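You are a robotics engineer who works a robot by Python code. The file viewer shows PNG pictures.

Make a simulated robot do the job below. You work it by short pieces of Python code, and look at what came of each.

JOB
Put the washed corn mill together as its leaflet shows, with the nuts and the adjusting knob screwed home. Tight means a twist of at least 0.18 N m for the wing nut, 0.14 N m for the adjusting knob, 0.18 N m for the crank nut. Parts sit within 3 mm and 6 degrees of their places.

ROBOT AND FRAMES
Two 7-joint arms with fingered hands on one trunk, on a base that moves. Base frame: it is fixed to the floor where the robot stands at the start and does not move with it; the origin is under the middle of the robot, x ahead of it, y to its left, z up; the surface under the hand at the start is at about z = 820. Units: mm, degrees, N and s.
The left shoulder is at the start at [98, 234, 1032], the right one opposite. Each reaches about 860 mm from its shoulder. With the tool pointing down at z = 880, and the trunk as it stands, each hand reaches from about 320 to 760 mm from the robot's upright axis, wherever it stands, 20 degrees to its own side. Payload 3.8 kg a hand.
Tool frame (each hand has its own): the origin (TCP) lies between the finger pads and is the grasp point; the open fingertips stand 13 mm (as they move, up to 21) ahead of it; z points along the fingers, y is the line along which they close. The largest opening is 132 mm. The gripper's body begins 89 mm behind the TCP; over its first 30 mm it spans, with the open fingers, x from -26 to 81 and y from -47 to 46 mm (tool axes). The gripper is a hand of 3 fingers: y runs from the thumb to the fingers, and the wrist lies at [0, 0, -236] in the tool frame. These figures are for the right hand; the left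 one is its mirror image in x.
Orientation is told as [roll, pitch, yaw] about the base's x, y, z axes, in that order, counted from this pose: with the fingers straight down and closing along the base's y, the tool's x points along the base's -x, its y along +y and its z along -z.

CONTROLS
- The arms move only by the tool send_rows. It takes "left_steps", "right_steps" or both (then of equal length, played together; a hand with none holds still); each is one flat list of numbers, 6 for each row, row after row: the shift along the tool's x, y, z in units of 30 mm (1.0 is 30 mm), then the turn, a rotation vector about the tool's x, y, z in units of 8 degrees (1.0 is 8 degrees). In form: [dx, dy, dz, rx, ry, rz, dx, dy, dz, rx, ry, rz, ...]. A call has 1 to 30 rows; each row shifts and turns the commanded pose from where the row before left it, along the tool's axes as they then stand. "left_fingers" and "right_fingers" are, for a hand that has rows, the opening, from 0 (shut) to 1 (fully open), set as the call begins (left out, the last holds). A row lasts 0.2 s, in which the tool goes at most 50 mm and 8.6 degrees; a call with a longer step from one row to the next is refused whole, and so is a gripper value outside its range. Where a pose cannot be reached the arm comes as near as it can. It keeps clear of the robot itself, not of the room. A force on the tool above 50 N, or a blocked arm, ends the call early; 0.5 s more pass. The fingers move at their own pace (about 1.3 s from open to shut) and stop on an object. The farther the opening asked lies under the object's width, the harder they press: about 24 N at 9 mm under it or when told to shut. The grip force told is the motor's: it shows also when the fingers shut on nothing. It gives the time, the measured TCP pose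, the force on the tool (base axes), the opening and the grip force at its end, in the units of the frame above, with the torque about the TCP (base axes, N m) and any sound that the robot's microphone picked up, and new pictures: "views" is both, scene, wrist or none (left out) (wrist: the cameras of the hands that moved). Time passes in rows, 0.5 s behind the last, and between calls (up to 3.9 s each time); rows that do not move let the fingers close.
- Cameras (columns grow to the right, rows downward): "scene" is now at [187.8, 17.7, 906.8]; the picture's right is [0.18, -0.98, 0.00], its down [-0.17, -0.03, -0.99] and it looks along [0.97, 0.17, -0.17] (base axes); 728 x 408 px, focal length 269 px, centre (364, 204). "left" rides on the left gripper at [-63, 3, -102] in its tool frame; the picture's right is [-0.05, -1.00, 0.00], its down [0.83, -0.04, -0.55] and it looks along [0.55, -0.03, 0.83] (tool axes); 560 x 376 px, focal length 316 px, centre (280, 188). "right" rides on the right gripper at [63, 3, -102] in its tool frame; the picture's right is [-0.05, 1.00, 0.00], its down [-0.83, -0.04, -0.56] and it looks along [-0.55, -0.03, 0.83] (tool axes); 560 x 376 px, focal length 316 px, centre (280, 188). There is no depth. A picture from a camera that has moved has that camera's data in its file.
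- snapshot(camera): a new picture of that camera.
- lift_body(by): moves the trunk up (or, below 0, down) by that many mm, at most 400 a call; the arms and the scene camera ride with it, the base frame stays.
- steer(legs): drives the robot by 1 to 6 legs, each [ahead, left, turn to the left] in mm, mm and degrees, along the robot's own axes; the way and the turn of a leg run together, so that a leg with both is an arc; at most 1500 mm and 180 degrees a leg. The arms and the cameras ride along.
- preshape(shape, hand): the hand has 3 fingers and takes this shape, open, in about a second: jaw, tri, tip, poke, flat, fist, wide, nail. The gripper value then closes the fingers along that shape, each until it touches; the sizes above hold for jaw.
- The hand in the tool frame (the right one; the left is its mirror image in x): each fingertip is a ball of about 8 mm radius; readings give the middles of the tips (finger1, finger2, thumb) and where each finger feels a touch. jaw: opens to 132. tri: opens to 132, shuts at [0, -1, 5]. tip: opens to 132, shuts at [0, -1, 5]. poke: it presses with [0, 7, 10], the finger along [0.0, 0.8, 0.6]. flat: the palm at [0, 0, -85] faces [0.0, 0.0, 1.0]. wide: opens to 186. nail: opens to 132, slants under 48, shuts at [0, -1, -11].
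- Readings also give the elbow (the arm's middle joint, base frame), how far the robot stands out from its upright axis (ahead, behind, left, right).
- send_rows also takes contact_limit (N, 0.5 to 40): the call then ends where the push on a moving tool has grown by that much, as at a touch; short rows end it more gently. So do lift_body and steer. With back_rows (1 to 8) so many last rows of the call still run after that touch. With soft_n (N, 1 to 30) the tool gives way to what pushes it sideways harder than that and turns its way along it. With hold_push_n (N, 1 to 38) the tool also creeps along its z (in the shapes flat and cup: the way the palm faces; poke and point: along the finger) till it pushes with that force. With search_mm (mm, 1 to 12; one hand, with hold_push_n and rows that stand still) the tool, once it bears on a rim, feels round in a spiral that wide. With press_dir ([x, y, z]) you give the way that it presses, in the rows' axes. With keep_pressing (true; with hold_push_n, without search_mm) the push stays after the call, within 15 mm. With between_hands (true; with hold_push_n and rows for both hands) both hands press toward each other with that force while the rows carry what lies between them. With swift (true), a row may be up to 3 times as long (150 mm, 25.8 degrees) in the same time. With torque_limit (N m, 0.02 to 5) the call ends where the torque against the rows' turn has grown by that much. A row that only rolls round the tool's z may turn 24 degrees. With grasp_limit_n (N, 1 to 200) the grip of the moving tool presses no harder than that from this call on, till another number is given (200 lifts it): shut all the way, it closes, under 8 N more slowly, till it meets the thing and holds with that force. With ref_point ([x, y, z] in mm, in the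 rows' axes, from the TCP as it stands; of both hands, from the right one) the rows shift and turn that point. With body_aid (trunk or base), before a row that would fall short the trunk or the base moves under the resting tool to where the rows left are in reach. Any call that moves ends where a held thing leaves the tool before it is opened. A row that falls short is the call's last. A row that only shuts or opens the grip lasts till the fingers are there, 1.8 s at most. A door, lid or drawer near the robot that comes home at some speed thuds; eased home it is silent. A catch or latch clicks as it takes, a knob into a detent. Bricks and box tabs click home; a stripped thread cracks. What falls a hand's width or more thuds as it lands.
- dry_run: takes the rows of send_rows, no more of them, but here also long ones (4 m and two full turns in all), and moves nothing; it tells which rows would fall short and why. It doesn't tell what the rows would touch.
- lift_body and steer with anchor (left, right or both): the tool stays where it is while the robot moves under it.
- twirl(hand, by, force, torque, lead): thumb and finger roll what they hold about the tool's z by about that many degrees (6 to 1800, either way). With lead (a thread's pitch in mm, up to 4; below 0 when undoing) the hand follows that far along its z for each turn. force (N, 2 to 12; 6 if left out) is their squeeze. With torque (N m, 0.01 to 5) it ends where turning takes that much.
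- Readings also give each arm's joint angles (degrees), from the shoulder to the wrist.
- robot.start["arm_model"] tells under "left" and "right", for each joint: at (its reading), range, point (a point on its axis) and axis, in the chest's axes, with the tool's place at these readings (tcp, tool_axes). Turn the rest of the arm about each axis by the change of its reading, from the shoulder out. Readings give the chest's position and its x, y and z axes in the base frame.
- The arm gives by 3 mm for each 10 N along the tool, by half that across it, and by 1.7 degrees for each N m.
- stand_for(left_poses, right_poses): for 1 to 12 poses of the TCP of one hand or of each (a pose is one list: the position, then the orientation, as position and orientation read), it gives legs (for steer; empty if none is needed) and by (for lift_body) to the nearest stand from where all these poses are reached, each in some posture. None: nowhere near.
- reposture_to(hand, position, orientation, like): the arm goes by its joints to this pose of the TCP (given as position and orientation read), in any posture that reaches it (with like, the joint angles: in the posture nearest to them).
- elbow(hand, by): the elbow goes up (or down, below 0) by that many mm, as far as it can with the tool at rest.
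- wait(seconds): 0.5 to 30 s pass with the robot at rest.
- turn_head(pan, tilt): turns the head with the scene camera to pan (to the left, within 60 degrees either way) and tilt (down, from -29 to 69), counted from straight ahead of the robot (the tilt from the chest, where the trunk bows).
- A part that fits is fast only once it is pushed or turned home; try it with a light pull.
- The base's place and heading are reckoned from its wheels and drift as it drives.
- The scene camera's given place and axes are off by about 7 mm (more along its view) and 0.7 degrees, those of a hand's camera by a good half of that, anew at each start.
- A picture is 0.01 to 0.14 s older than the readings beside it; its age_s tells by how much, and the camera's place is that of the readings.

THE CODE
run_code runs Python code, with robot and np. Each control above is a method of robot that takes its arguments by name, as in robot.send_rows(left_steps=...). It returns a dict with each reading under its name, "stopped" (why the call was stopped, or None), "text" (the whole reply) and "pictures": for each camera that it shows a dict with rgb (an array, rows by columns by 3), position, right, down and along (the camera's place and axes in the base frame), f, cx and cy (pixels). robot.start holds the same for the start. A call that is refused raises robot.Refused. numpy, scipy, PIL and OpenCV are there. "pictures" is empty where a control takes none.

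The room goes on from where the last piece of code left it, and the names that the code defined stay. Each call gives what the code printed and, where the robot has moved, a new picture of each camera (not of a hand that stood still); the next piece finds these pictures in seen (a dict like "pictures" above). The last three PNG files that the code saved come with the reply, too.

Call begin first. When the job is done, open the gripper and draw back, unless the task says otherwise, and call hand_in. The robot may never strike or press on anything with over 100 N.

Request:
begin()

```text
The code runs in /workdir/runs/start0.
clock: 0.0
left_position: [458.9, 142.2, 1004.8]
left_orientation: [0.1, 0.1, 0.0]
left_force: [0.2, 0.8, -0.7]
left_ft_torque: [-0.02, 0.03, -0.03]
left_gripper_width: 131.9
left_grip_force: 0.1
left_shape: jaw
left_fingertips: [[-12.3, 73.7, 5.1], [12.4, 73.9, 5.5], [0.1, -75.1, 4.6]]
left_joint angles: [122.6, 62.5, -50.2, 104.4, -70.5, 115.2, -13.6]
left_elbow: [368.1, 393.5, 1110.6]
right_position: [474.9, -177.5, 1020.2]
right_orientation: [0.0, 0.0, 0.0]
right_force: [0.8, 0.3, 0.2]
right_ft_torque: [0.01, -0.02, 0.0]
right_gripper_width: 132.0
right_grip_force: 0.1
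right_shape: jaw
right_fingertips: [[12.3, 74.0, 4.9], [-12.1, 73.9, 5.5], [0.5, -74.4, 4.3]]
right_joint angles: [151.9, -23.0, 92.0, 101.3, 71.1, 115.2, 37.8]
right_elbow: [292.4, 15.4, 1120.1]
trunk travel left (down, up): [-325.0, 157.0]
robot x, y, heading: [0.0, -2.0, 0.1]
stands out: [546.0, 283.0, 466.0, 314.0]
chest position: [51.2, 0.7, 1024.8]
chest axes: [[0.8578, 0.0, -0.514], [0.0, 1.0, 0.0], [0.514, 0.0, 0.8578]]
head pan, tilt: [10.1, 9.7]
at 0 s; pictures: scene, right, left
```

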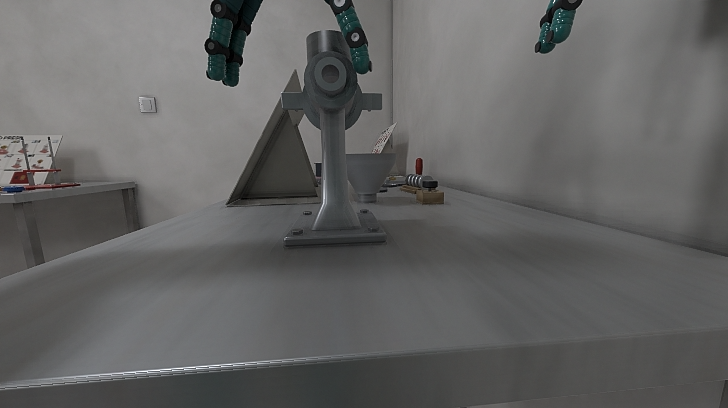

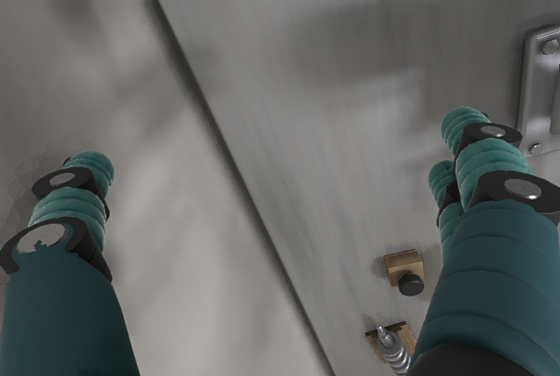

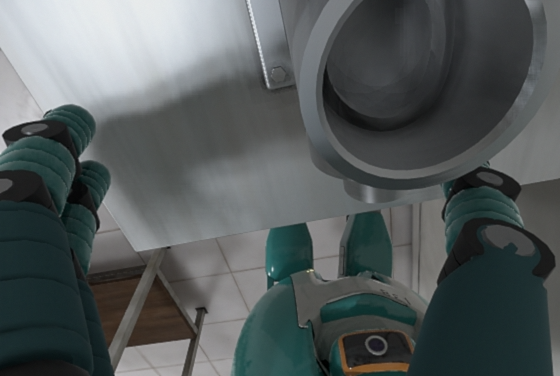

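```python
import os, json
from PIL import Image
print(os.getcwd(), os.listdir('.'))
print({k:v for k,v in robot.start.items() if k not in ('pictures','text')})
for k,p in robot.start['pictures'].items():
    print(k, {a:b for a,b in p.items() if a!='rgb'})
def save(p,name,scale=2,box=None):
    im=Image.fromarray(p['rgb'] if isinstance(p,dict) else p)
    if box: im=im.crop(box)
    im=im.resize((int(im.width*scale),int(im.height*scale)),Image.LANCZOS)
    im.save(name)
save(robot.start['pictures']['scene'],'s.png',4,(200,0,500,260))
```

```text
/workdir/runs/start0 ['now.json', '.link', '.new', '.mark', '.shown', 'printed.txt', 'pics']
{'stopped': None, 'clock': 0.0, 'left_position': [458.9, 142.2, 1004.8], 'left_orientation': [0.1, 0.1, 0.0], 'left_force': [0.2, 0.8, -0.7], 'left_ft_torque': [-0.02, 0.03, -0.03], 'left_gripper_width': 131.9, 'left_grip_force': 0.1, 'left_shape': 'jaw', 'left_fingertips': [[-12.3, 73.7, 5.1], [12.4, 73.9, 5.5], [0.1, -75.1, 4.6]], 'left_joint angles': [122.6, 62.5, -50.2, 104.4, -70.5, 115.2, -13.6], 'left_elbow': [368.1, 393.5, 1110.6], 'right_position': [474.9, -177.5, 1020.2], 'right_orientation': [0.0, 0.0, 0.0], 'right_force': [0.8, 0.3, 0.2], 'right_ft_torque': [0.01, -0.02, 0.0], 'right_gripper_width': 132.0, 'right_grip_force': 0.1, 'right_shape': 'jaw', 'right_fingertips': [[12.3, 74.0, 4.9], [-12.1, 73.9, 5.5], [0.5, -74.4, 4.3]], 'right_joint angles': [151.9, -23.0, 92.0, 101.3, 71.1, 115.2, 37.8], 'right_elbow': [292.4, 15.4, 1120.1], 'trunk travel left (down, up)': [-325.0, 157.0], 'robot x, y, heading': [0.0, -2.0, 0.1], 'stands out': [546.0, 283.0, 466.0, 314.0], 'chest position': [51.2, 0.7, 1024.8], 'chest axes': [[0.8578, 0.0, -0.514], [0.0, 1.0, 0.0], [0.514, 0.0, 0.8578]], 'head pan, tilt': [10.1, 9.7], 'arm_model':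 {'left': {'at': [122.57, 62.45, -50.18, 104.42, -70.52, 115.16, -13.58], 'range': [[-66.0, 170.0], [-23.0, 147.0], [-147.0, 147.0], [2.0, 144.0], [-164.0, 164.0], [-115.0, 115.0], [-172.0, 172.0]], 'point': [[20.0, 173.9, 0.0], [37.2, 233.6, 30.0], [94.6, 288.4, 85.3], [231.8, 393.8, 233.2], [246.2, 320.6, 299.4], [238.9, 142.5, 395.3], [267.1, 142.5, 348.1]], 'axis': [[0.0, -0.9553, -0.2955], [-0.5384, -0.249, 0.8051], [-0.5931, -0.5667, -0.5719], [0.7968, -0.3116, -0.5176], [0.0362, 0.8798, -0.4739], [0.8343, 0.2344, 0.4989], [-0.5133, 0.0002, 0.8582]], 'slides': [False, False, False, False, False, False, False], 'tcp': [360.2, 142.5, 192.5], 'tool_axes': [[-0.8582, 0.0005, -0.5133], [0.0005, 1.0, 0.0001], [0.5133, -0.0002, -0.8582]]}, 'right': {'at': [151.93, -22.95, 91.97, 101.32, 71.1, 115.16, 37.76], 'range': [[-66.0, 170.0], [-23.0, 147.0], [-147.0, 147.0], [2.0, 144.0], [-164.0, 164.0], [-115.0, 115.0], [-172.0, 172.0]], 'point': [[20.0, -173.9, 0.0], [29.6, -231.6, 36.7], [64.4, -152.7, 80.6], [155.5, 14.5, 205.3], [192.3, -33.3, 284.7], [244.2, -178.1, 416.2], [272.4, -178.1, 369.0]], 'axis': [[0.0, -0.9553, 0.2955], [0.8823, -0.1391, -0.4496], [0.3598, 0.8152, 0.4539], [0.8714, -0.1197, -0.4758], [0.2565, -0.7156, 0.6497], [0.678, 0.6123, 0.4068], [0.5145, 0.0, -0.8575]], 'slides': [False, False, False, False, False, False, False], 'tcp': [365.8, -178.1, 213.5], 'tool_axes': [[-0.8575, 0.0, -0.5145], [0.0, 1.0, 0.0], [0.5145, 0.0, -0.8575]]}}}
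scene {'position': array([187.8,  17.7, 906.8]), 'right': array([ 0.1759, -0.9844,  0.    ]), 'down': array([-0.165 , -0.0295, -0.9858]), 'along': array([ 0.9705,  0.1734, -0.1677]), 'f': 269.2, 'cx': 364.0, 'cy': 204.0, 'age_s': 0.072}
right {'position': array([ 412.4, -174. , 1121.9]), 'right': array([5.120e-02, 9.987e-01, 5.000e-04]), 'down': array([ 0.8309, -0.043 ,  0.5547]), 'along': array([ 0.5541, -0.0281, -0.832 ]), 'f': 316.4, 'cx': 280.0, 'cy': 188.0, 'age_s': 0.063}
left {'position': array([ 522. ,  146.2, 1107.1]), 'right': array([ 5.250e-02, -9.987e-01,  1.000e-04]), 'down': array([-0.8299, -0.0435,  0.5561]), 'along': array([-0.5554, -0.0292, -0.8311]), 'f': 316.4, 'cx': 280.0, 'cy': 188.0, 'age_s': 0.072}
at 0 s; pictures: s.png
```

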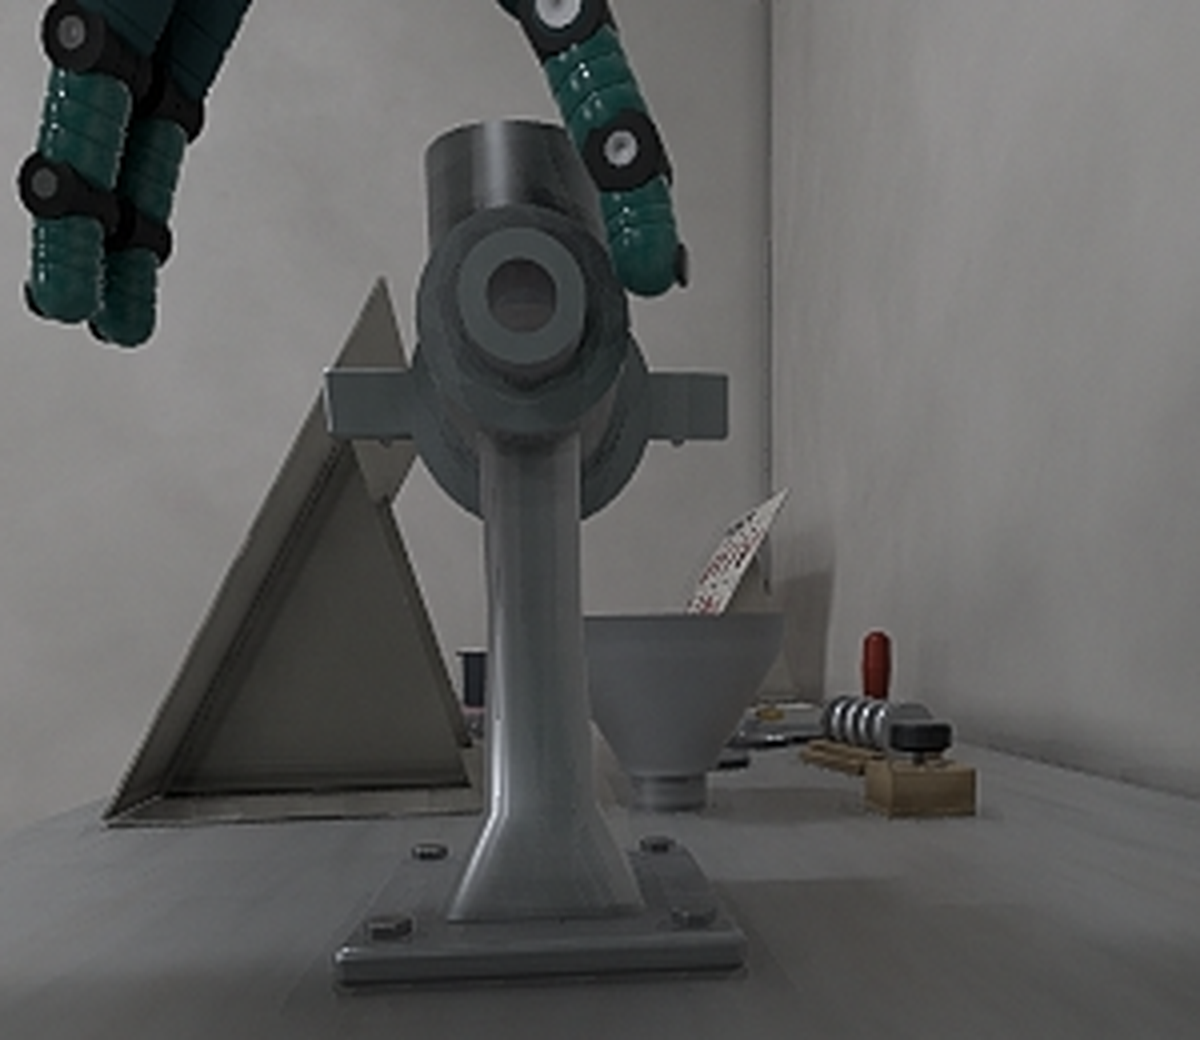

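```python
from scipy.spatial.transform import Rotation as Rot
def brief(r):
    keys=[k for k in r if k not in ('pictures','text','arm_model')]
    for k in keys:
        if any(s in k for s in ('fingertips','chest axes')): continue
        print(k, r[k], end=' | ')
    print()
r=robot.lift_body(by=157)
print(r['text'])
r=robot.turn_head(pan=0,tilt=20)
print({a:b for a,b in r['pictures']['scene'].items() if a!='rgb'})
```

```text
clock: 2.5
left_position: [460.7, 142.3, 1159.7]
left_orientation: [-0.2, 0.4, 0.0]
left_force: [0.1, -1.1, 0.2]
left_ft_torque: [-0.01, 0.02, 0.02]
left_gripper_width: 131.9
left_grip_force: 0.1
left_shape: jaw
left_fingertips: [[-12.3, 73.7, 5.1], [12.4, 73.9, 5.5], [0.1, -75.1, 4.6]]
left_joint angles: [100.1, 51.6, -54.0, 88.6, -77.9, 112.9, -27.2]
left_elbow: [310.0, 369.6, 1272.9]
right_position: [477.3, -178.7, 1174.5]
right_orientation: [0.0, 0.1, 0.0]
right_force: [0.9, 0.3, 0.4]
right_ft_torque: [-0.02, 0.03, 0.01]
right_gripper_width: 132.0
right_grip_force: 0.0
right_shape: jaw
right_fingertips: [[12.3, 74.0, 4.9], [-12.1, 73.9, 5.5], [0.5, -74.4, 4.3]]
right_joint angles: [126.6, -20.4, 97.1, 84.9, 80.4, 115.0, 48.0]
right_elbow: [257.3, -20.0, 1281.3]
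trunk travel left (down, up): [-482.0, 0.0]
robot x, y, heading: [0.2, -2.0, 0.1]
stands out: [549.0, 280.0, 446.0, 320.0]
chest position: [-15.0, -0.8, 1182.1]
chest axes: [[0.9915, -0.0001, -0.1302], [0.0, 1.0, -0.0002], [0.1302, 0.0002, 0.9915]]
head pan, tilt: [10.1, 9.7]
{'position': array([ 209. ,    0. , 1079.7]), 'right': array([ 5.e-04, -1.e+00,  0.e+00]), 'down': array([-3.421e-01, -2.000e-04, -9.397e-01]), 'along': array([ 9.397e-01,  4.000e-04, -3.421e-01]), 'f': 269.2, 'cx': 364.0, 'cy': 204.0, 'age_s': 0.095}
at 4 s; pictures: scene, right, left
```

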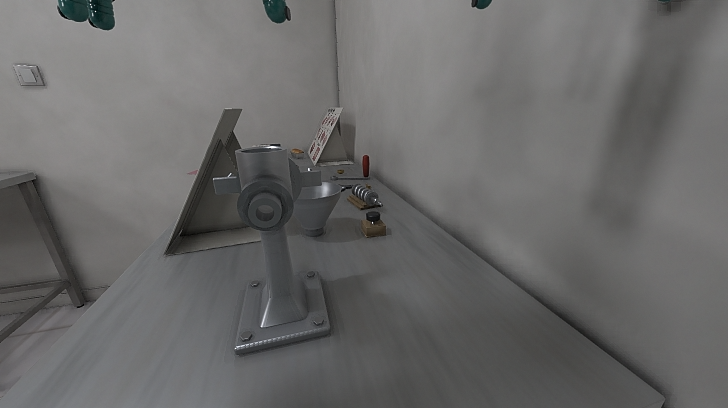

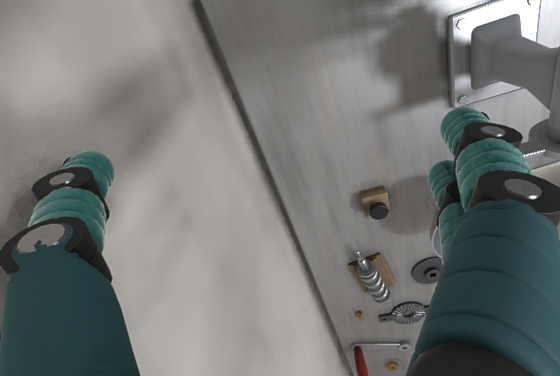

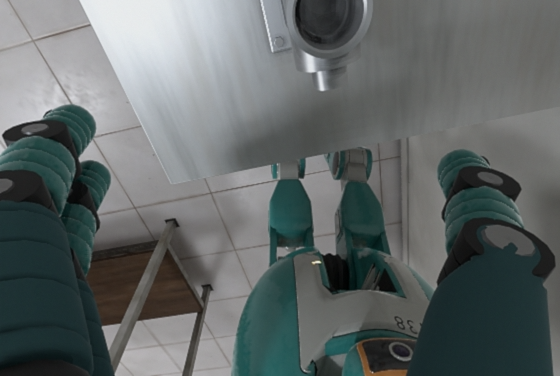

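```python
ims=[]
for pan,tilt in [(55,25),(55,60),(-50,50),(0,62)]:
    r=robot.turn_head(pan=pan,tilt=tilt)
    p=r['pictures']['scene']; print({a:b for a,b in p.items() if a!='rgb'})
    ims.append(p)
Image.fromarray(np.vstack([np.hstack([ims[0]['rgb'],ims[1]['rgb']]),np.hstack([ims[2]['rgb'],ims[3]['rgb']])])).save('pan.png')
pan_ims=ims
```

```text
{'position': array([ 177.5,   71.4, 1071. ]), 'right': array([ 0.7179, -0.6961,  0.    ]), 'down': array([-0.2941, -0.3033, -0.9064]), 'along': array([ 0.6309,  0.6507, -0.4224]), 'f': 269.2, 'cx': 364.0, 'cy': 204.0, 'age_s': 0.092}
{'position': array([ 169.4,   41.8, 1020.8]), 'right': array([ 0.5646, -0.8254,  0.    ]), 'down': array([-0.6939, -0.4746, -0.5416]), 'along': array([ 0.447 ,  0.3058, -0.8407]), 'f': 269.2, 'cx': 364.0, 'cy': 204.0, 'age_s': 0.074}
{'position': array([ 176.1,  -46.4, 1030.6]), 'right': array([-0.5636, -0.826 ,  0.    ]), 'down': array([-0.633 ,  0.4319, -0.6424]), 'along': array([ 0.5307, -0.3621, -0.7664]), 'f': 269.2, 'cx': 364.0, 'cy': 204.0, 'age_s': 0.075}
{'position': array([ 1.8230e+02, -2.0000e-01,  1.0207e+03]), 'right': array([-0.0019, -1.    ,  0.    ]), 'down': array([-0.8414,  0.0016, -0.5405]), 'along': array([ 0.5405, -0.001 , -0.8414]), 'f': 269.2, 'cx': 364.0, 'cy': 204.0, 'age_s': 0.076}
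at 10 s; pictures: scene, pan.png
```

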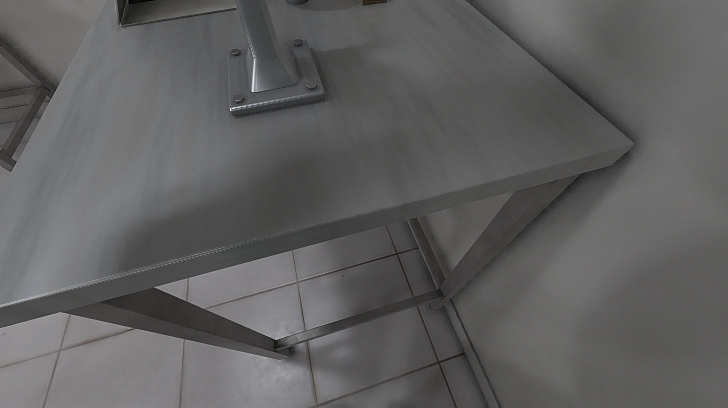

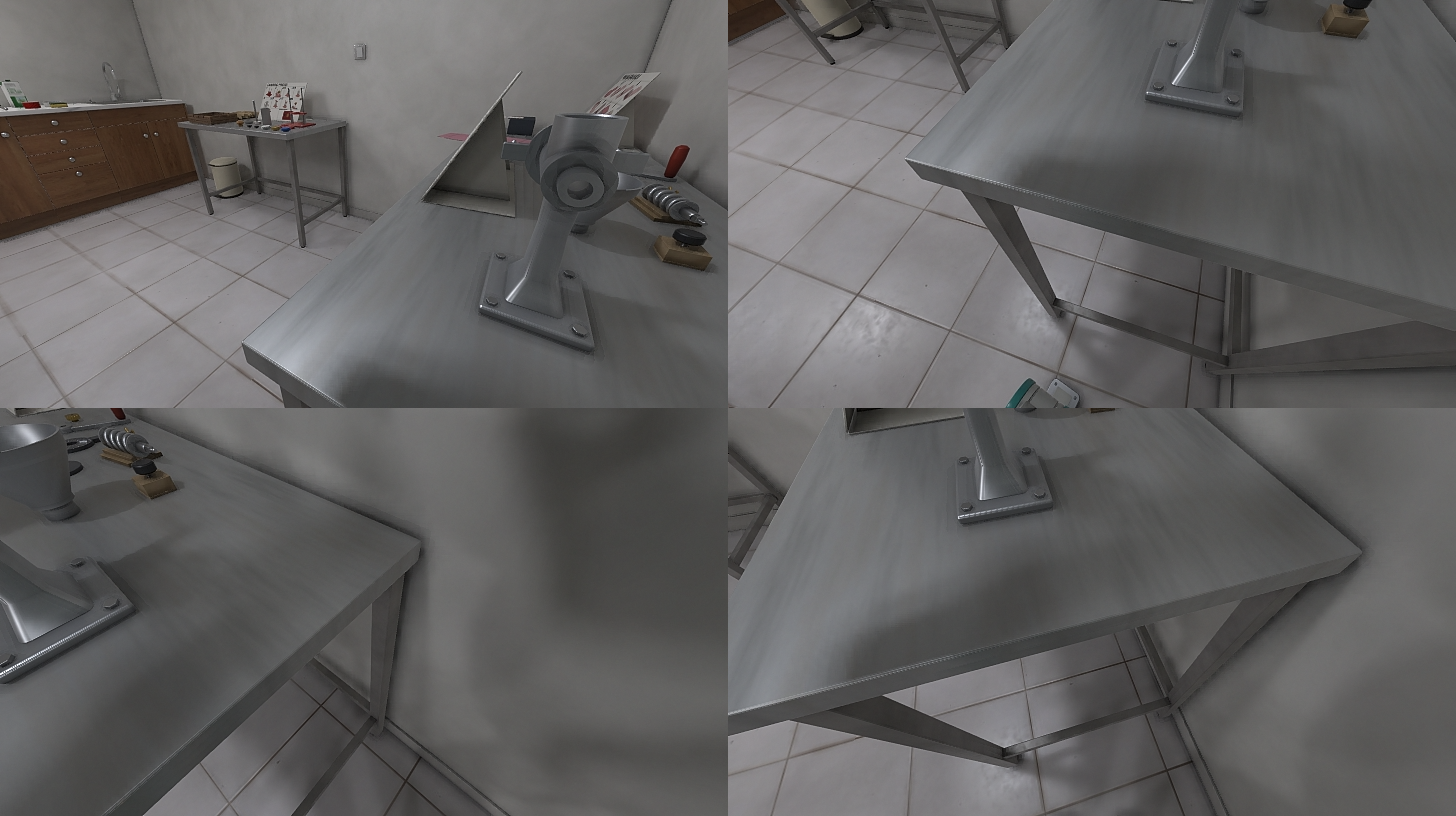

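```python
def ray(p,u,v):
    d=np.array(p['along'])+np.array(p['right'])*(u-p['cx'])/p['f']+np.array(p['down'])*(v-p['cy'])/p['f']
    return np.array(p['position'],float), d/np.linalg.norm(d)
def onz(p,u,v,z=820):
    o,d=ray(p,u,v); return o+d*(z-o[2])/d[2]
def proj(p,X):
    d=np.array(X,float)-p['position']; z=d@p['along']
    return np.array([p['cx']+p['f']*(d@p['right'])/z, p['cy']+p['f']*(d@p['down'])/z])
def tri(obs):
    A=np.zeros((3,3));b=np.zeros(3)
    for p,u,v in obs:
        o,d=ray(p,u,v);M=np.eye(3)-np.outer(d,d);A+=M;b+=M@o
    X=np.linalg.solve(A,b)
    return X,[np.round(proj(p,X)-[u,v],1) for p,u,v in obs]
np.set_printoptions(precision=1,suppress=True,linewidth=160)
print('corner L',onz(ims[0],243,343),onz(ims[1],906-728,159))
print('corner R',onz(ims[3],633,143),onz(ims[2],421,541-408))
print('edge L',onz(ims[0],440,172),onz(ims[0],400,205),onz(ims[3],105,0),onz(ims[3],0,197))
print('edge R',onz(ims[3],465,0))
print('base',onz(ims[3],231,115),onz(ims[3],326,99))
print('card',onz(ims[3],118,26),onz(ims[0],422,202),onz(ims[0],515,217))
print('other table leg',onz(ims[0],303,247,0),onz(ims[0],346,216,0),onz(ims[0],210,213,0))
print('counter',onz(ims[0],0,240,0),onz(ims[0],195,180,0))
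```

```text
corner L [221.6 298.9 820. ] [215.7 297.5 820. ]
corner R [ 385.9 -279.5  820. ] [ 380.1 -276.   820. ]
edge L [870.3 462.5 820. ] [605.4 399.5 820. ] [730.7 446.  820. ] [319.3 327.6 820. ]
edge R [ 729.5 -175.6  820. ]
base [430.5 149.  820. ] [458.9  44.2 820. ]
card [637.8 377.9 820. ] [653.2 375.1 820. ] [726.4 203.6 820. ]
other table leg [ 972.9 1506.5    0. ] [1496.1 1653.6    0. ] [ 675.2 2528.9    0. ]
counter [-569.5 3127.8    0. ] [ 824.7 3566.5    0. ]
at 10 s; pictures: none, as the robot has not moved
```

```python
r=robot.snapshot(camera='left'); p=r['pictures']['left']
print(p['position'],onz(p,170,222,0),onz(p,207,287,0), onz(p,288,170,0),onz(p,350,160,0))
r=robot.turn_head(pan=60,tilt=10)
print(r['head pan, tilt'])
```

```text
[ 523.3  146.  1263.5] [-562.7  663.9    0. ] [-1067.9   511.9     0. ] [-219.2   73.5    0. ] [-152.1 -203.8    0. ]
[45.8, 10.0]
at 11 s; pictures: scene
```

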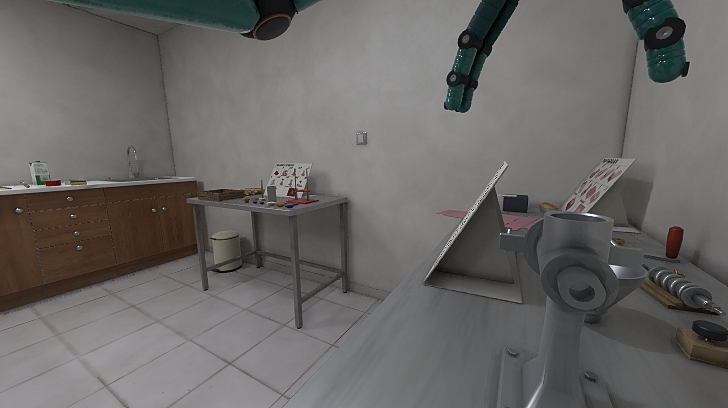

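```python
r=robot.steer(legs=[[-124,432,0],[123,295,0]])
brief(r)
if not r['stopped']:
    r=robot.steer(legs=[[420,121,0],[0,0,-74]])
    brief(r)
    r=robot.turn_head(pan=0,tilt=20)
```

```text
stopped None | clock 18.8 | left_position [451.0, 878.4, 1160.9] | left_orientation [0.0, 0.1, 0.2] | left_force [1.0, -0.3, 0.5] | left_ft_torque [-0.03, -0.01, 0.03] | left_gripper_width 131.9 | left_grip_force 0.0 | left_shape jaw | left_joint angles [100.2, 51.7, -54.0, 88.7, -77.9, 113.0, -27.1] | left_elbow [297.9, 1105.4, 1274.4] | right_position [468.2, 556.3, 1177.1] | right_orientation [-0.1, 0.0, 0.4] | right_force [0.0, 0.1, -1.1] | right_ft_torque [0.0, -0.03, 0.0] | right_gripper_width 132.0 | right_grip_force 0.0 | right_shape jaw | right_joint angles [126.7, -20.2, 97.0, 84.8, 80.4, 115.1, 48.0] | right_elbow [248.3, 711.3, 1280.9] | trunk travel left (down, up) [-480.0, 1.0] | robot x, y, heading [-5.2, 732.3, 0.3] | stands out [547.0, 280.0, 446.0, 320.0] | chest position [-24.5, 730.8, 1183.3] | head pan, tilt [45.9, 10.0] | 
stopped None | clock 24.5 | left_position [687.1, 459.1, 1161.3] | left_orientation [0.0, 0.1, -73.2] | left_force [0.4, 0.1, 0.1] | left_ft_torque [-0.02, 0.0, -0.02] | left_gripper_width 131.9 | left_grip_force 0.0 | left_shape jaw | left_joint angles [100.3, 51.6, -54.0, 88.7, -77.9, 113.0, -27.1] | left_elbow [863.1, 667.9, 1275.5] | right_position [384.0, 351.1, 1177.0] | right_orientation [0.1, -0.1, -73.2] | right_force [0.0, -1.2, 0.0] | right_ft_torque [-0.03, -0.01, 0.02] | right_gripper_width 132.0 | right_grip_force 0.1 | right_shape jaw | right_joint angles [126.8, -20.2, 97.0, 84.8, 80.4, 115.1, 48.0] | right_elbow [469.0, 604.4, 1281.9] | trunk travel left (down, up) [-480.0, 1.0] | robot x, y, heading [417.8, 856.5, -73.1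] | stands out [546.0, 280.0, 445.0, 321.0] | chest position [412.7, 873.2, 1182.8] | head pan, tilt [45.8, 10.0] |
at 26 s; pictures: scene, right, left
```

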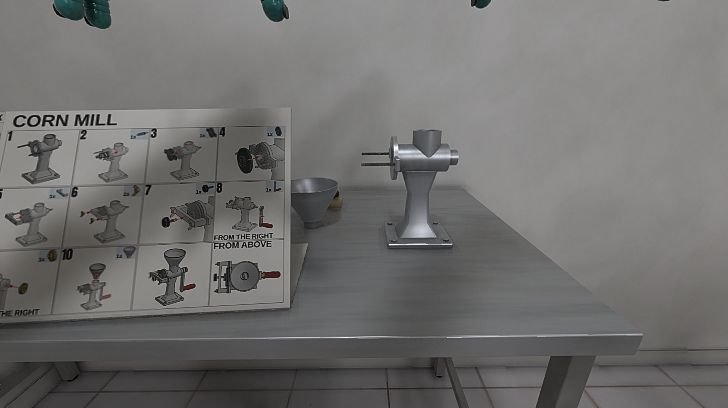

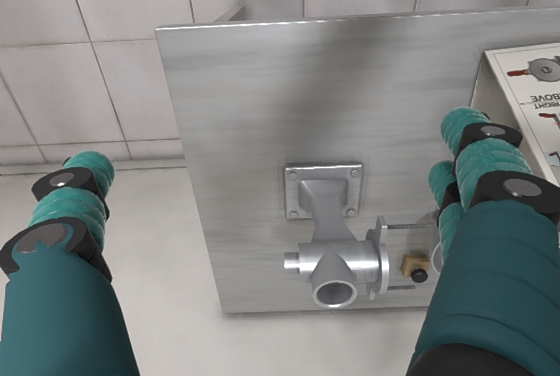

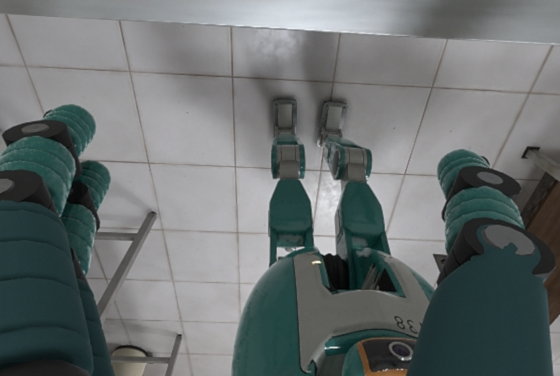

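```python
r=robot.steer(legs=[[60,330,0]])
brief(r)
r=robot.turn_head(pan=0,tilt=28)
p=r['pictures']['scene']
save(p,'leaf.png',3,(150,30,600,340))
```

```text
stopped None | clock 29.5 | left_position [1016.7, 495.3, 1161.8] | left_orientation [-0.1, 0.0, -73.1] | left_force [-0.4, 0.1, 0.9] | left_ft_torque [0.0, -0.03, 0.0] | left_gripper_width 131.9 | left_grip_force 0.0 | left_shape jaw | left_joint angles [100.2, 51.7, -54.0, 88.7, -77.9, 112.9, -27.1] | left_elbow [1191.4, 705.9, 1275.2] | right_position [715.6, 386.7, 1177.0] | right_orientation [0.2, 0.0, -73.1] | right_force [0.6, -0.1, -0.7] | right_ft_torque [-0.02, 0.0, 0.0] | right_gripper_width 132.0 | right_grip_force 0.0 | right_shape jaw | right_joint angles [126.7, -20.2, 97.0, 84.8, 80.4, 115.1, 48.0] | right_elbow [802.8, 641.4, 1282.5] | trunk travel left (down, up) [-480.0, 1.0] | robot x, y, heading [748.5, 893.1, -73.1] | stands out [546.0, 280.0, 445.0, 321.0] | chest position [742.2, 907.7, 1182.9] | head pan, tilt [-0.1, 19.9] |
at 31 s; pictures: scene, right, left, leaf.png
```

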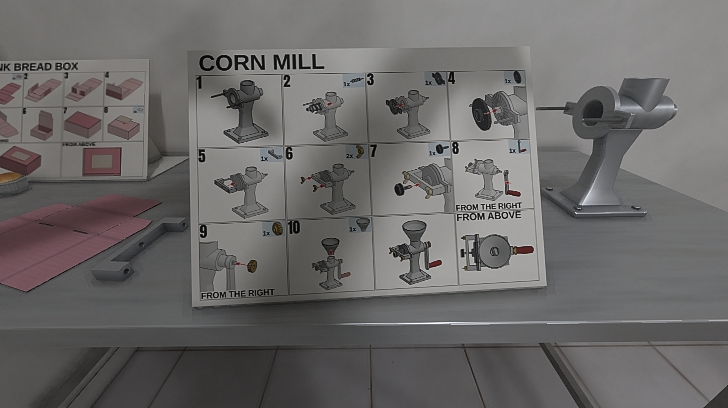

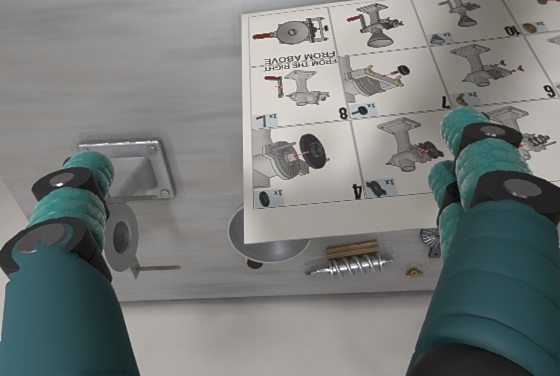

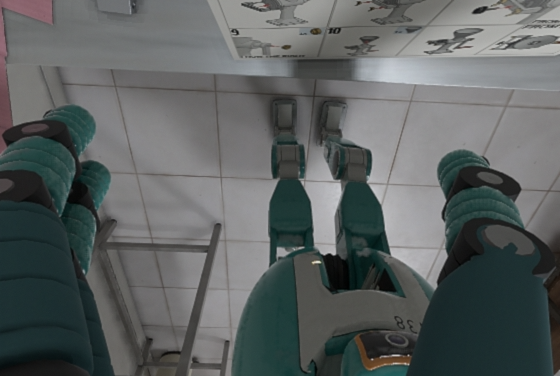

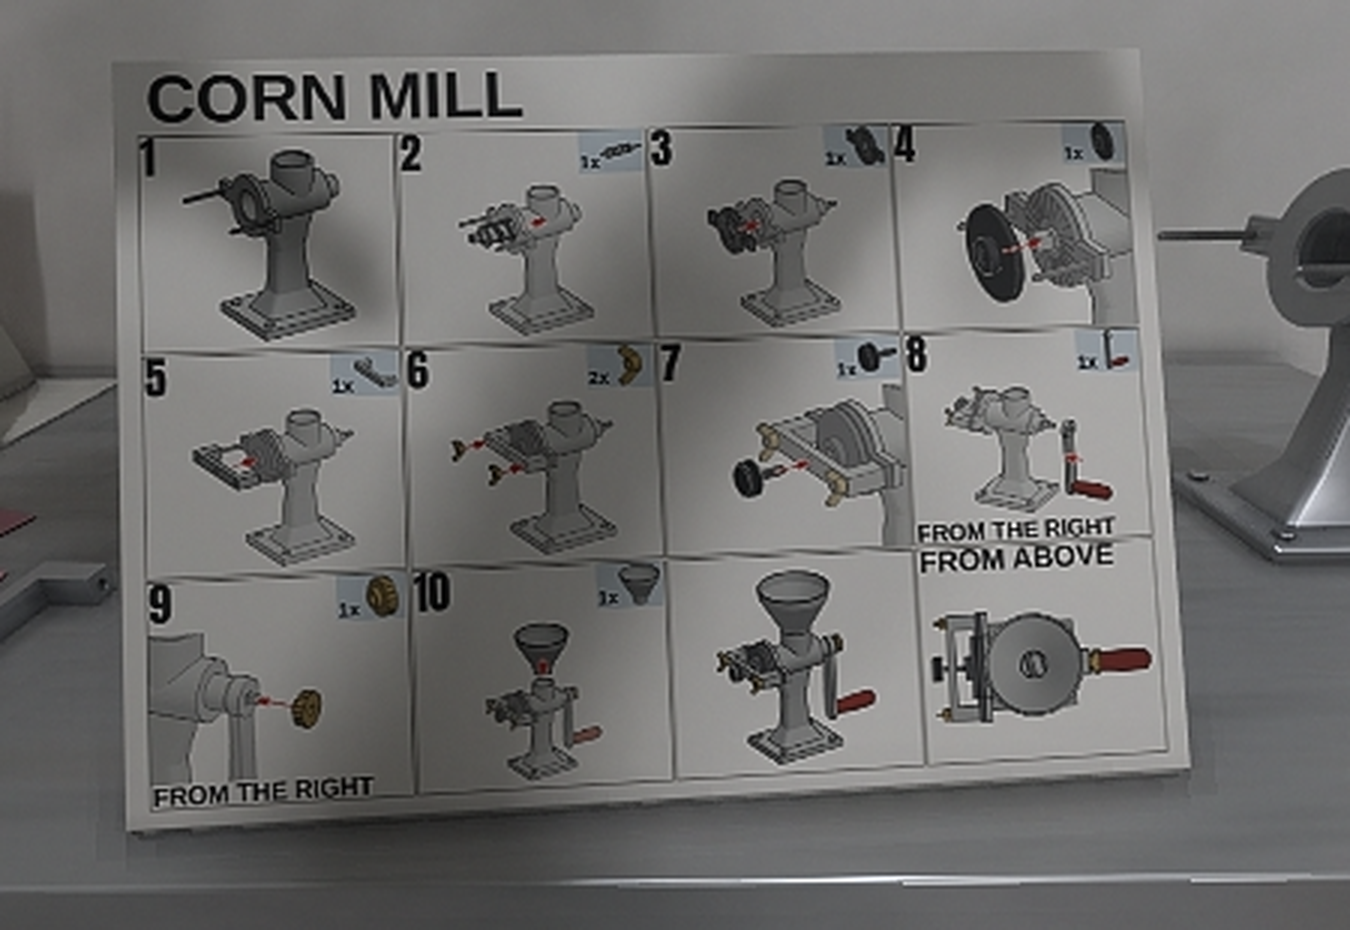

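```python
lib = r'''
import numpy as np, cv2
from PIL import Image, ImageDraw
from scipy.spatial.transform import Rotation as Rot
R0=np.diag([-1.,1,-1])
class S: pass
st=S(); st.last=None; st.th=-73.5; st.o=np.array([218.,298.,0]); st.pics={}
def Rz(a): return Rot.from_euler('z',a,degrees=True).as_matrix()
def Rx(a): return Rot.from_euler('x',a,degrees=True).as_matrix()
def Ry(a): return Rot.from_euler('y',a,degrees=True).as_matrix()
def toT(p): return Rz(st.th).T@(np.array(p,float)-st.o)
def toB(p): return Rz(st.th)@np.array(p,float)+st.o
def vT(v): return Rz(st.th).T@np.array(v,float)
def oriR(o): return Rot.from_euler('xyz',o,degrees=True).as_matrix()@R0
def Rori(R): return Rot.from_matrix(R@R0.T).as_euler('xyz',degrees=True)
def keep(r):
    if 'left_position' in r: st.last=r
    return r
def pose(h,r=None):
    r=r or st.last
    return toT(r[h+'_position']), Rz(st.th).T@oriR(r[h+'_orientation'])
def picT(p):
    q=dict(p); q['position']=toT(p['position'])
    for k in ('right','down','along'): q[k]=vT(p[k])
    return q
def snap(c,name=None):
    r=keep(robot.snapshot(camera=c)); p=picT(r['pictures'][c])
    if name: st.pics[name]=p
    return p
def frame(z,y):
    z=np.array(z,float);z/=np.linalg.norm(z);y=np.array(y,float);y=y-z*(y@z);y/=np.linalg.norm(y)
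    return np.column_stack([np.cross(y,z),y,z])
def down(yaw=0): return Rz(yaw)@R0
def rows_to(p0,Ra,p1,Rb,step=30,astep=7.5,n=None):
    rv=Rot.from_matrix(Ra.T@Rb).as_rotvec()
    if n is None: n=max(1,int(np.ceil(max(np.linalg.norm(p1-p0)/step,np.degrees(np.linalg.norm(rv))/astep))))
    out=[];R=Ra.copy();dR=Rot.from_rotvec(rv/n).as_matrix()
    for i in range(n):
        out.append(list(R.T@(p1-p0)/n/30)+list(np.degrees(rv)/n/8)); R=R@dR
    return out
def path_rows(h,way,step=30,astep=7.5):
    p,R=pose(h);rows=[]
    for w in way:
        p1=p if w[0] is None else np.array(w[0],float); R1=R if w[1] is None else w[1]
        rows+=rows_to(p,R,p1,R1,step,astep);p,R=p1,R1
    return rows
def flat(rows): return [float(x) for r in rows for x in r]
def show(h,r=None):
    r=r or st.last
    p,R=pose(h,r)
    print(f"{h} t={r['clock']} p={np.round(p,1)} z={np.round(R[:,2],3).tolist()} y={np.round(R[:,1],3).tolist()} F={np.round(vT(r[h+'_force']),1)} M={np.round(vT(r[h+'_ft_torque']),2).tolist()} w={r[h+'_gripper_width']} g={r[h+'_grip_force']} elb={np.round(toT(r[h+'_elbow']))} q={r[h+'_joint angles']}", '' if not r.get('stopped') else 'STOP '+str(r['stopped']))
    for k in r:
        if 'sound' in k or 'touch' in k or 'heard' in k: print('   ',k,r[k])
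def send(h,rows,fingers=None,**kw):
    for i in range(0,len(rows),30):
        a={h+'_steps':flat(rows[i:i+30])}
        if fingers is not None: a[h+'_fingers']=float(fingers)
        r=keep(robot.send_rows(**a,**kw))
        if r['stopped']: break
    return r
def go(h,p=None,R=None,way=None,step=30,astep=7.5,fingers=None,quiet=False,**kw):
    way=way or [(p,R)]
    r=send(h,path_rows(h,way,step,astep),fingers,**kw)
    if not quiet: show(h,r)
    return r
def dry(h,way):
    p,R=pose(h);rows=[]
    for w in way:
        p1=p if w[0] is None else np.array(w[0],float); R1=R if w[1] is None else w[1]
        rows+=rows_to(p,R,p1,R1,80,25);p,R=p1,R1
    r=robot.dry_run(**{h+'_steps':flat(rows)}); print(len(rows),'rows:',r['text']); return r
def baseT(r=None):
    r=r or st.last; b=r['robot x, y, heading']
    return np.append(toT([b[0],b[1],0])[:2],b[2]-st.th)
def poseB(p,R): return [float(x) for x in toB(p)],[float(x) for x in Rori(Rz(st.th)@R)]
def rect(p,O,U,V,w,h,s=2,name=None,grid=None):
    """orthophoto of the plane O+a*U+b*V, a to the right 0..w, b downward 0..h"""
    a,b=np.meshgrid(np.arange(int(w*s))/s,np.arange(int(h*s))/s)
    X=np.array(O,float)+a[...,None]*np.array(U,float)+b[...,None]*np.array(V,float)-p['position']
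    z=X@p['along'];u=p['cx']+p['f']*(X@p['right'])/z-.5;v=p['cy']+p['f']*(X@p['down'])/z-.5
    im=cv2.remap(p['rgb'],u.astype('f4'),v.astype('f4'),cv2.INTER_CUBIC)
    if name: Image.fromarray(im).save(name)
    return im
'''
open('lib.py','w').write(lib); exec(lib)
keep(r)
sc=picT(seen['scene']); rc=picT(seen['right']); lc=picT(seen['left'])
print(baseT()); show('left'); show('right')
print('card TR',tri([(sc,529,46),(rc,245,243)]))
print('card BR',tri([(sc,546,286),(rc,242,13)]), onz(sc,546,287))
print('card BL',onz(sc,193,308), onz(lc,238,59))
print('edge',onz(sc,0,325),onz(sc,727,321),onz(lc,50,66),onz(lc,550,88))
print('bridge',onz(sc,95,278),onz(sc,123,282),onz(sc,187,230))
print('millbase',onz(sc,575,220),onz(sc,646,216),onz(rc,78,142),onz(rc,161,139),onz(rc,176,198))
print('auger',onz(rc,305,272,845),onz(rc,394,260,845),'hopper',onz(rc,228,232,900),'wing',onz(rc,416,272,825))
print('back edge',onz(rc,200,300),onz(rc,420,293))
```

```text
[-419.8  678.     0.4]
left t=30.6 p=[  37.7  822.3 1162.4] z=[-0.002, -0.002, -1.0] y=[-0.007, 1.0, -0.002] F=[ 0.2  0.3 -0.8] M=[-0.01, 0.02, 0.01] w=131.9 g=0.0 elb=[-115. 1049. 1275.] q=[100.2, 51.7, -54.0, 88.7, -77.9, 113.0, -27.1] 
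right t=30.6 p=[  57.6  502.3 1176.7] z=[-0.0, 0.002, -1.0] y=[-0.007, 1.0, 0.002] F=[-0.6 -0.1  1.4] M=[-0.01, -0.01, 0.0] w=132.0 g=0.0 elb=[-163.  658. 1282.] q=[126.8, -20.2, 97.0, 84.8, 80.4, 115.1, 48.0] 
card TR (array([ 181.6,  470.8, 1082.1]), [array([2.5, 0.7]), array([3.2, 1.7])])
card BR (array([ 30.7, 457.9, 824.6]), [array([1.5, 0.6]), array([1.1, 0.9])]) [ 34.7 456.  820. ]
card BL [ -1.2 872.8 820. ] [  7.8 876.  820. ]
edge [ -25.1 1063.8  820. ] [-12.9 291.  820. ] [ -15.6 1128.1  820. ] [ -5.6 442.5 820. ]
bridge [  44.9 1025.8  820. ] [ 38.2 984.1 820. ] [156.6 973.3 820. ]
millbase [194.5 312.  820. ] [209.6 174.9 820. ] [198.  175.8 820. ] [198.7 308.9 820. ] [313.4 306.6 820. ]
auger [488.4 534.8 845. ] [461.8 707.9 845. ] hopper [327.1 408.9 900. ] wing [521.5 769.  825. ]
back edge [600.1 296.5 820. ] [597.4 794.4 820. ]
at 31 s; pictures: none, as the robot has not moved
```

```python
Rv=frame([0.44,0.03,-0.9],[-0.07,1,0])
r=go('right',[25,565,1030],Rv)
p=snap('right')
BL=np.array([3,875,822.]);BR=np.array([33,457,822.]);TR=np.array([181,471,1082.])
U=(BR-BL)/np.linalg.norm(BR-BL);V=(BR-TR)/np.linalg.norm(BR-TR)
TL=BL+TR-BR
rect(p,TL+U*190,U,V,240,300,4,'l1.png');
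```

```text
right t=32.0 p=[  39.5  536.1 1099.9] z=[0.242, 0.015, -0.97] y=[-0.041, 0.999, 0.005] F=[-0.7 -0.2 -1.1] M=[-0.02, -0.01, 0.02] w=132.0 g=0.0 elb=[-262.  701. 1356.] q=[156.8, -23.7, 146.4, 108.8, 75.7, 72.7, 45.5]
at 32 s; pictures: scene, right, l1.png
```

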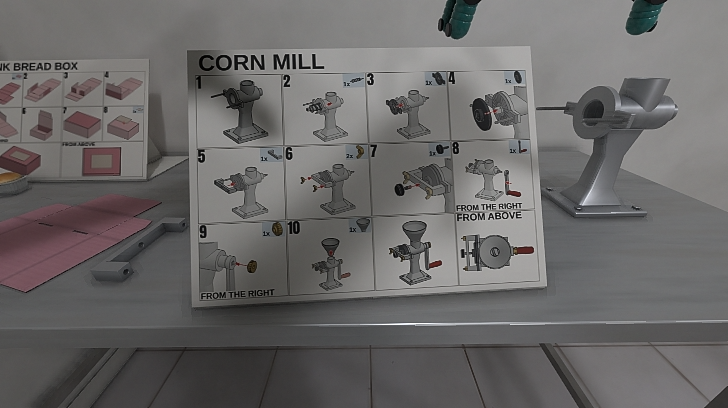

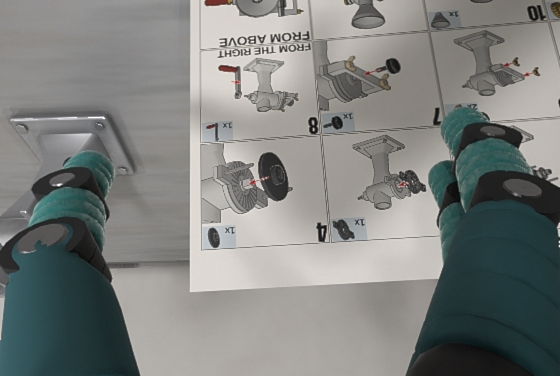

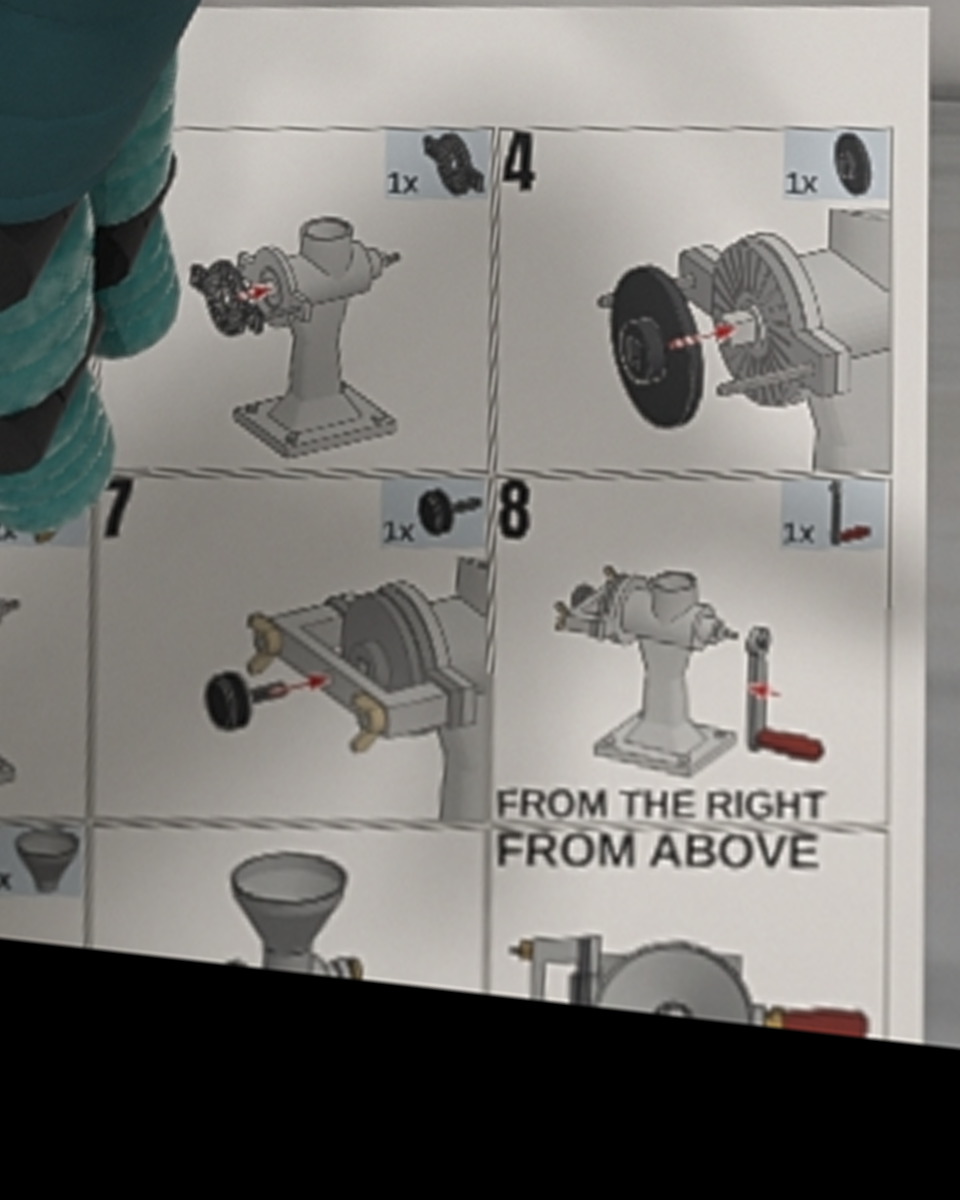

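```python
print(r['text'][:1500])
lib2=r'''
from scipy.optimize import least_squares
AM=robot.start['arm_model']
def rotm(ax,a):
    x,y,z=ax;c=np.cos(a);s=np.sin(a);C=1-c
    return np.array([[c+x*x*C,x*y*C-z*s,x*z*C+y*s],[y*x*C+z*s,c+y*y*C,y*z*C-x*s],[z*x*C-y*s,z*y*C+x*s,c+z*z*C]])
_M={}
for _h in ('left','right'):
    m=AM[_h];ax=np.array(m['axis'],float);ax/=np.linalg.norm(ax,axis=1)[:,None]
    _M[_h]=(np.array(m['at']),np.array(m['point'],float),ax,np.array(m['tcp'],float),np.array(m['tool_axes'],float).T,np.array(m['range'],float))
def fk_c(h,q,jac=False):
    at,pt,ax,tcp,TA,rg=_M[h];R=np.eye(3);t=np.zeros(3);P=[];A=[]
    for i in range(7):
        P.append(R@pt[i]+t);A.append(R@ax[i])
        Ri=rotm(ax[i],np.radians(q[i]-at[i]));t=t+R@(pt[i]-Ri@pt[i]);R=R@Ri
    p=R@tcp+t;P=np.array(P);A=np.array(A)
    if jac: return p,R@TA,P,np.vstack([np.cross(A,p-P).T,A.T])
    return p,R@TA,P
def chest(r=None):
    r=r or st.last
    return toT(r['chest position']),Rz(st.th).T@np.array(r['chest axes']).T
def fk(h,q,ch=None):
    c,C=ch or chest();p,R,P=fk_c(h,q);return c+C@p,C@R,c+P@C.T
def ik(h,p,R,q0,ch=None,it=60,margin=2):
    c,C=ch or chest();pc=C.T@(np.array(p,float)-c);Rc=C.T@R;q=np.array(q0,float);rg=_M[h][5]
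    W=np.array([1,1,1,200,200,200.])
    for k in range(it):
        p1,R1,P,J=fk_c(h,q,True);e=np.r_[pc-p1,Rot.from_matrix(Rc@R1.T).as_rotvec()]*W
        if np.linalg.norm(e)<.3: break
        J=J*W[:,None];free=np.ones(7,bool)
        for _ in range(3):
            Jf=J*free;dq=np.degrees(Jf.T@np.linalg.solve(Jf@Jf.T+100*np.eye(6),e))
            bad=((q<=rg[:,0]+margin+1e-6)&(dq<0))|((q>=rg[:,1]-margin-1e-6)&(dq>0))
            if not (bad&free).any(): break
            free&=~bad
        dq*=min(1,25/max(1e-9,abs(dq).max()));q=np.clip(q+dq,rg[:,0]+margin,rg[:,1]-margin)
    return q,np.linalg.norm(e)
def marg(h,q):
    rg=_M[h][5];return np.minimum(q-rg[:,0],rg[:,1]-q)
def iks(h,p,R,ch=None,n=40,seed=0):
    rng=np.random.default_rng(seed);rg=_M[h][5];out=[]
    for i in range(n):
        q,e=ik(h,p,R,rng.uniform(rg[:,0]*.8,rg[:,1]*.8),ch)
        if e<1: out.append(q)
    return sorted(out,key=lambda q:-marg(h,q).min())
def mkchest(X,Y,hd,z=1183,bow=7.5,fx=-15):
    return np.array([X,Y,z])+Rz(hd)@[fx,0,0],Rz(hd)@Ry(bow)
def repo(h,p,R,like=None):
    P,O=poseB(p,R);a={} if like is None else {'like':[float(x) for x in like]}
    r=keep(robot.reposture_to(hand=h,position=P,orientation=O,**a));show(h,r);return r
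'''
open('lib2.py','w').write(lib2); exec(lib2)
for h in ('left','right'):
    p,R,P=fk(h,st.last[h+'_joint angles']);print(p,pose(h)[0],np.round(R[:,2],3),toT(st.last[h+'_elbow']));print(P)
print(fk_c('left',np.zeros(7)))
```

```text
clock: 32.0
left_position: [1017.3, 495.2, 1162.8]
left_orientation: [-0.1, 0.0, -73.1]
left_force: [0.4, -0.3, -0.1]
left_ft_torque: [0.02, 0.03, 0.01]
left_gripper_width: 131.9
left_grip_force: 0.1
left_shape: jaw
left_fingertips: [[-12.3, 73.7, 5.1], [12.4, 73.9, 5.5], [0.1, -75.1, 4.6]]
left_joint angles: [100.1, 51.6, -53.9, 88.6, -78.0, 113.0, -27.2]
left_elbow: [1191.4, 705.9, 1275.2]
right_position: [743.2, 412.4, 1099.9]
right_orientation: [0.3, -14.0, -71.2]
right_force: [-0.4, 0.6, -1.1]
right_ft_torque: [-0.02, 0.02, 0.02]
right_gripper_width: 132.0
right_grip_force: 0.0
right_shape: jaw
right_fingertips: [[12.3, 74.0, 4.9], [-12.1, 73.9, 5.5], [0.5, -74.4, 4.3]]
right_joint angles: [156.8, -23.7, 146.4, 108.8, 75.7, 72.7, 45.5]
right_elbow: [815.4, 747.7, 1355.6]
right hand out of reach, approached as far as the arm can: row 4 (row 4: joint 2, 3 at its end (1 is at the shoulder); short by 22.0 mm and 4.0 degrees)
right joints allow a turn about the tool's z of: [120.0, -210.0]
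trunk travel left (down, up): [-480.0, 1.0]
robot x, y, heading: [748.9, 893.0, -73.1]
stands out: [546.0, 280.0, 446.0, 312.0]
chest position: [742.8, 907.6, 1183.3]
chest axes: [[0.2899, -0.9486, -0.1265], [0.9563, 0.2923, 0.0], [0.037, -0.121, 0.992]]
head pan, tilt: [0.0, 28.0]
[  39.2  823.2 1162.6] [  37.9  822.4 1162.8] [-0. -0. -1.] [-114.6 1049.2 1275.2]
[[-417.1  850.4 1180.8]
 [-394.8  912.5 1201. ]
 [-313.6  961.2 1220.3]
 [-112.1 1050.7 1276.9]
 [ -46.9  988.5 1319.8]
 [  39.3  823.3 1398.9]
 [  39.2  823.3 1343.9]]
[  40.3  535.8 1100.6] [  39.5  536.1 1099.9] [ 0.2  0.  -1. ] [-261.5  700.5 1355.6]
[[-414.1  502.6 1180.8]
 [-400.9  445.2 1216.9]
 [-367.3  525.9 1258.4]
 [-261.5  702.6 1355.5]
 [-170.7  661.4 1355.5]
 [ -17.   532.3 1329.9]
 [  -3.8  533.1 1276.6]]
(array([  20.1,  243. , -856.4]), array([[ 0.,  1.,  0.],
       [ 1., -0.,  0.],
       [ 0.,  0., -1.]]), array([[  20. ,  173.9,    0. ],
       [  20. ,  242.9,   -0. ],
       [  20. ,  242.9,  -96.8],
       [  49.5,  243. , -322.5],
       [  20. ,  243. , -417.7],
       [  20. ,  243. , -620.1],
       [  20.1,  243. , -675.1]]))
at 32 s; pictures: none, as the robot has not moved
```

```python
r=go('right',[30,470,1200],frame([0.242,0,-0.97],[0,1,0]))
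for P,R in [([0,400,1200],frame([0.5,0,-0.87],[0,1,0])),([200,650,1200],frame([0.3,0,-0.95],[0,1,0]))]:
    print(P)
    for q in iks('right',P,R)[:8]: print(np.round(q),np.round(marg('right',q).min()),fk('right',q)[2][3])
print(onz(lc,283,98,0),onz(lc,334,101,0),onz(lc,270,150,0))
```

```text
right t=33.4 p=[  30.8  467.6 1198.6] z=[0.242, 0.003, -0.97] y=[-0.004, 1.0, 0.002] F=[ 0.1 -0.9  0. ] M=[0.0, 0.0, 0.02] w=132.0 g=0.0 elb=[-245.  670. 1393.] q=[154.6, -15.8, 129.8, 103.3, 67.0, 84.8, 42.2] 
[0, 400, 1200]
[-39. 126.  76. 116. -77.  78. 144.] 21.0 [-316.8  182.1 1356. ]
[-46. 126.  83. 116. 102. -80. -36.] 20.0 [-312.1  179.5 1348.7]
[ 90.  89. -43. 123.  95. -95. -31.] 20.0 [-257.6  161.  1291.5]
[ 146.   94. -110.  124.  -79.   76.  146.] 20.0 [-312.4  175.4 1371.8]
[ -7. 133.  38. 117. -67.  65. 139.] 14.0 [-348.2  209.4 1404.4]
[  78.   81.  -26.  123.   91. -105.  -30.] 10.0 [-227.6  167.1 1252.7]
[  78.   81.  -25.  123.   91. -105.  -30.] 10.0 [-227.   167.3 1252. ]
[  0. 137.  28. 117. -62.  60. 137.] 10.0 [-360.1  225.6 1422.9]
[200, 650, 1200]
[ 130.   24. -112.   40.  129.  -81.  -54.] 34.0 [-121.1  493.5 1374.3]
[118.  25. -73.  40. -89.  95. 131.] 20.0 [ -95.8  478.2 1327.9]
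[114.  23. -61.  40.  80. -99. -49.] 16.0 [ -90.4  480.1 1312.8]
[ 114.   23.  -59.   40.   78. -100.  -50.] 15.0 [ -89.4  481.1 1309.6]
[ 113.   23.  -57.   40. -103.  100.  130.] 15.0 [ -88.9  481.4 1308. ]
[ 112.   22.  -55.   40. -106.  101.  130.] 14.0 [ -87.8  482.7 1304.1]
[ 112.   22.  -54.   40.   73. -102.  -50.] 13.0 [ -87.7  483.3 1303.4]
[ 112.   22.  -52.   40.   71. -102.  -50.] 13.0 [ -87.1  484.  1301.3]
[-304.2  790.2    0. ] [-304.6  582.8    0. ] [-540.8  833.3    0. ]
at 33 s; pictures: scene, right
```

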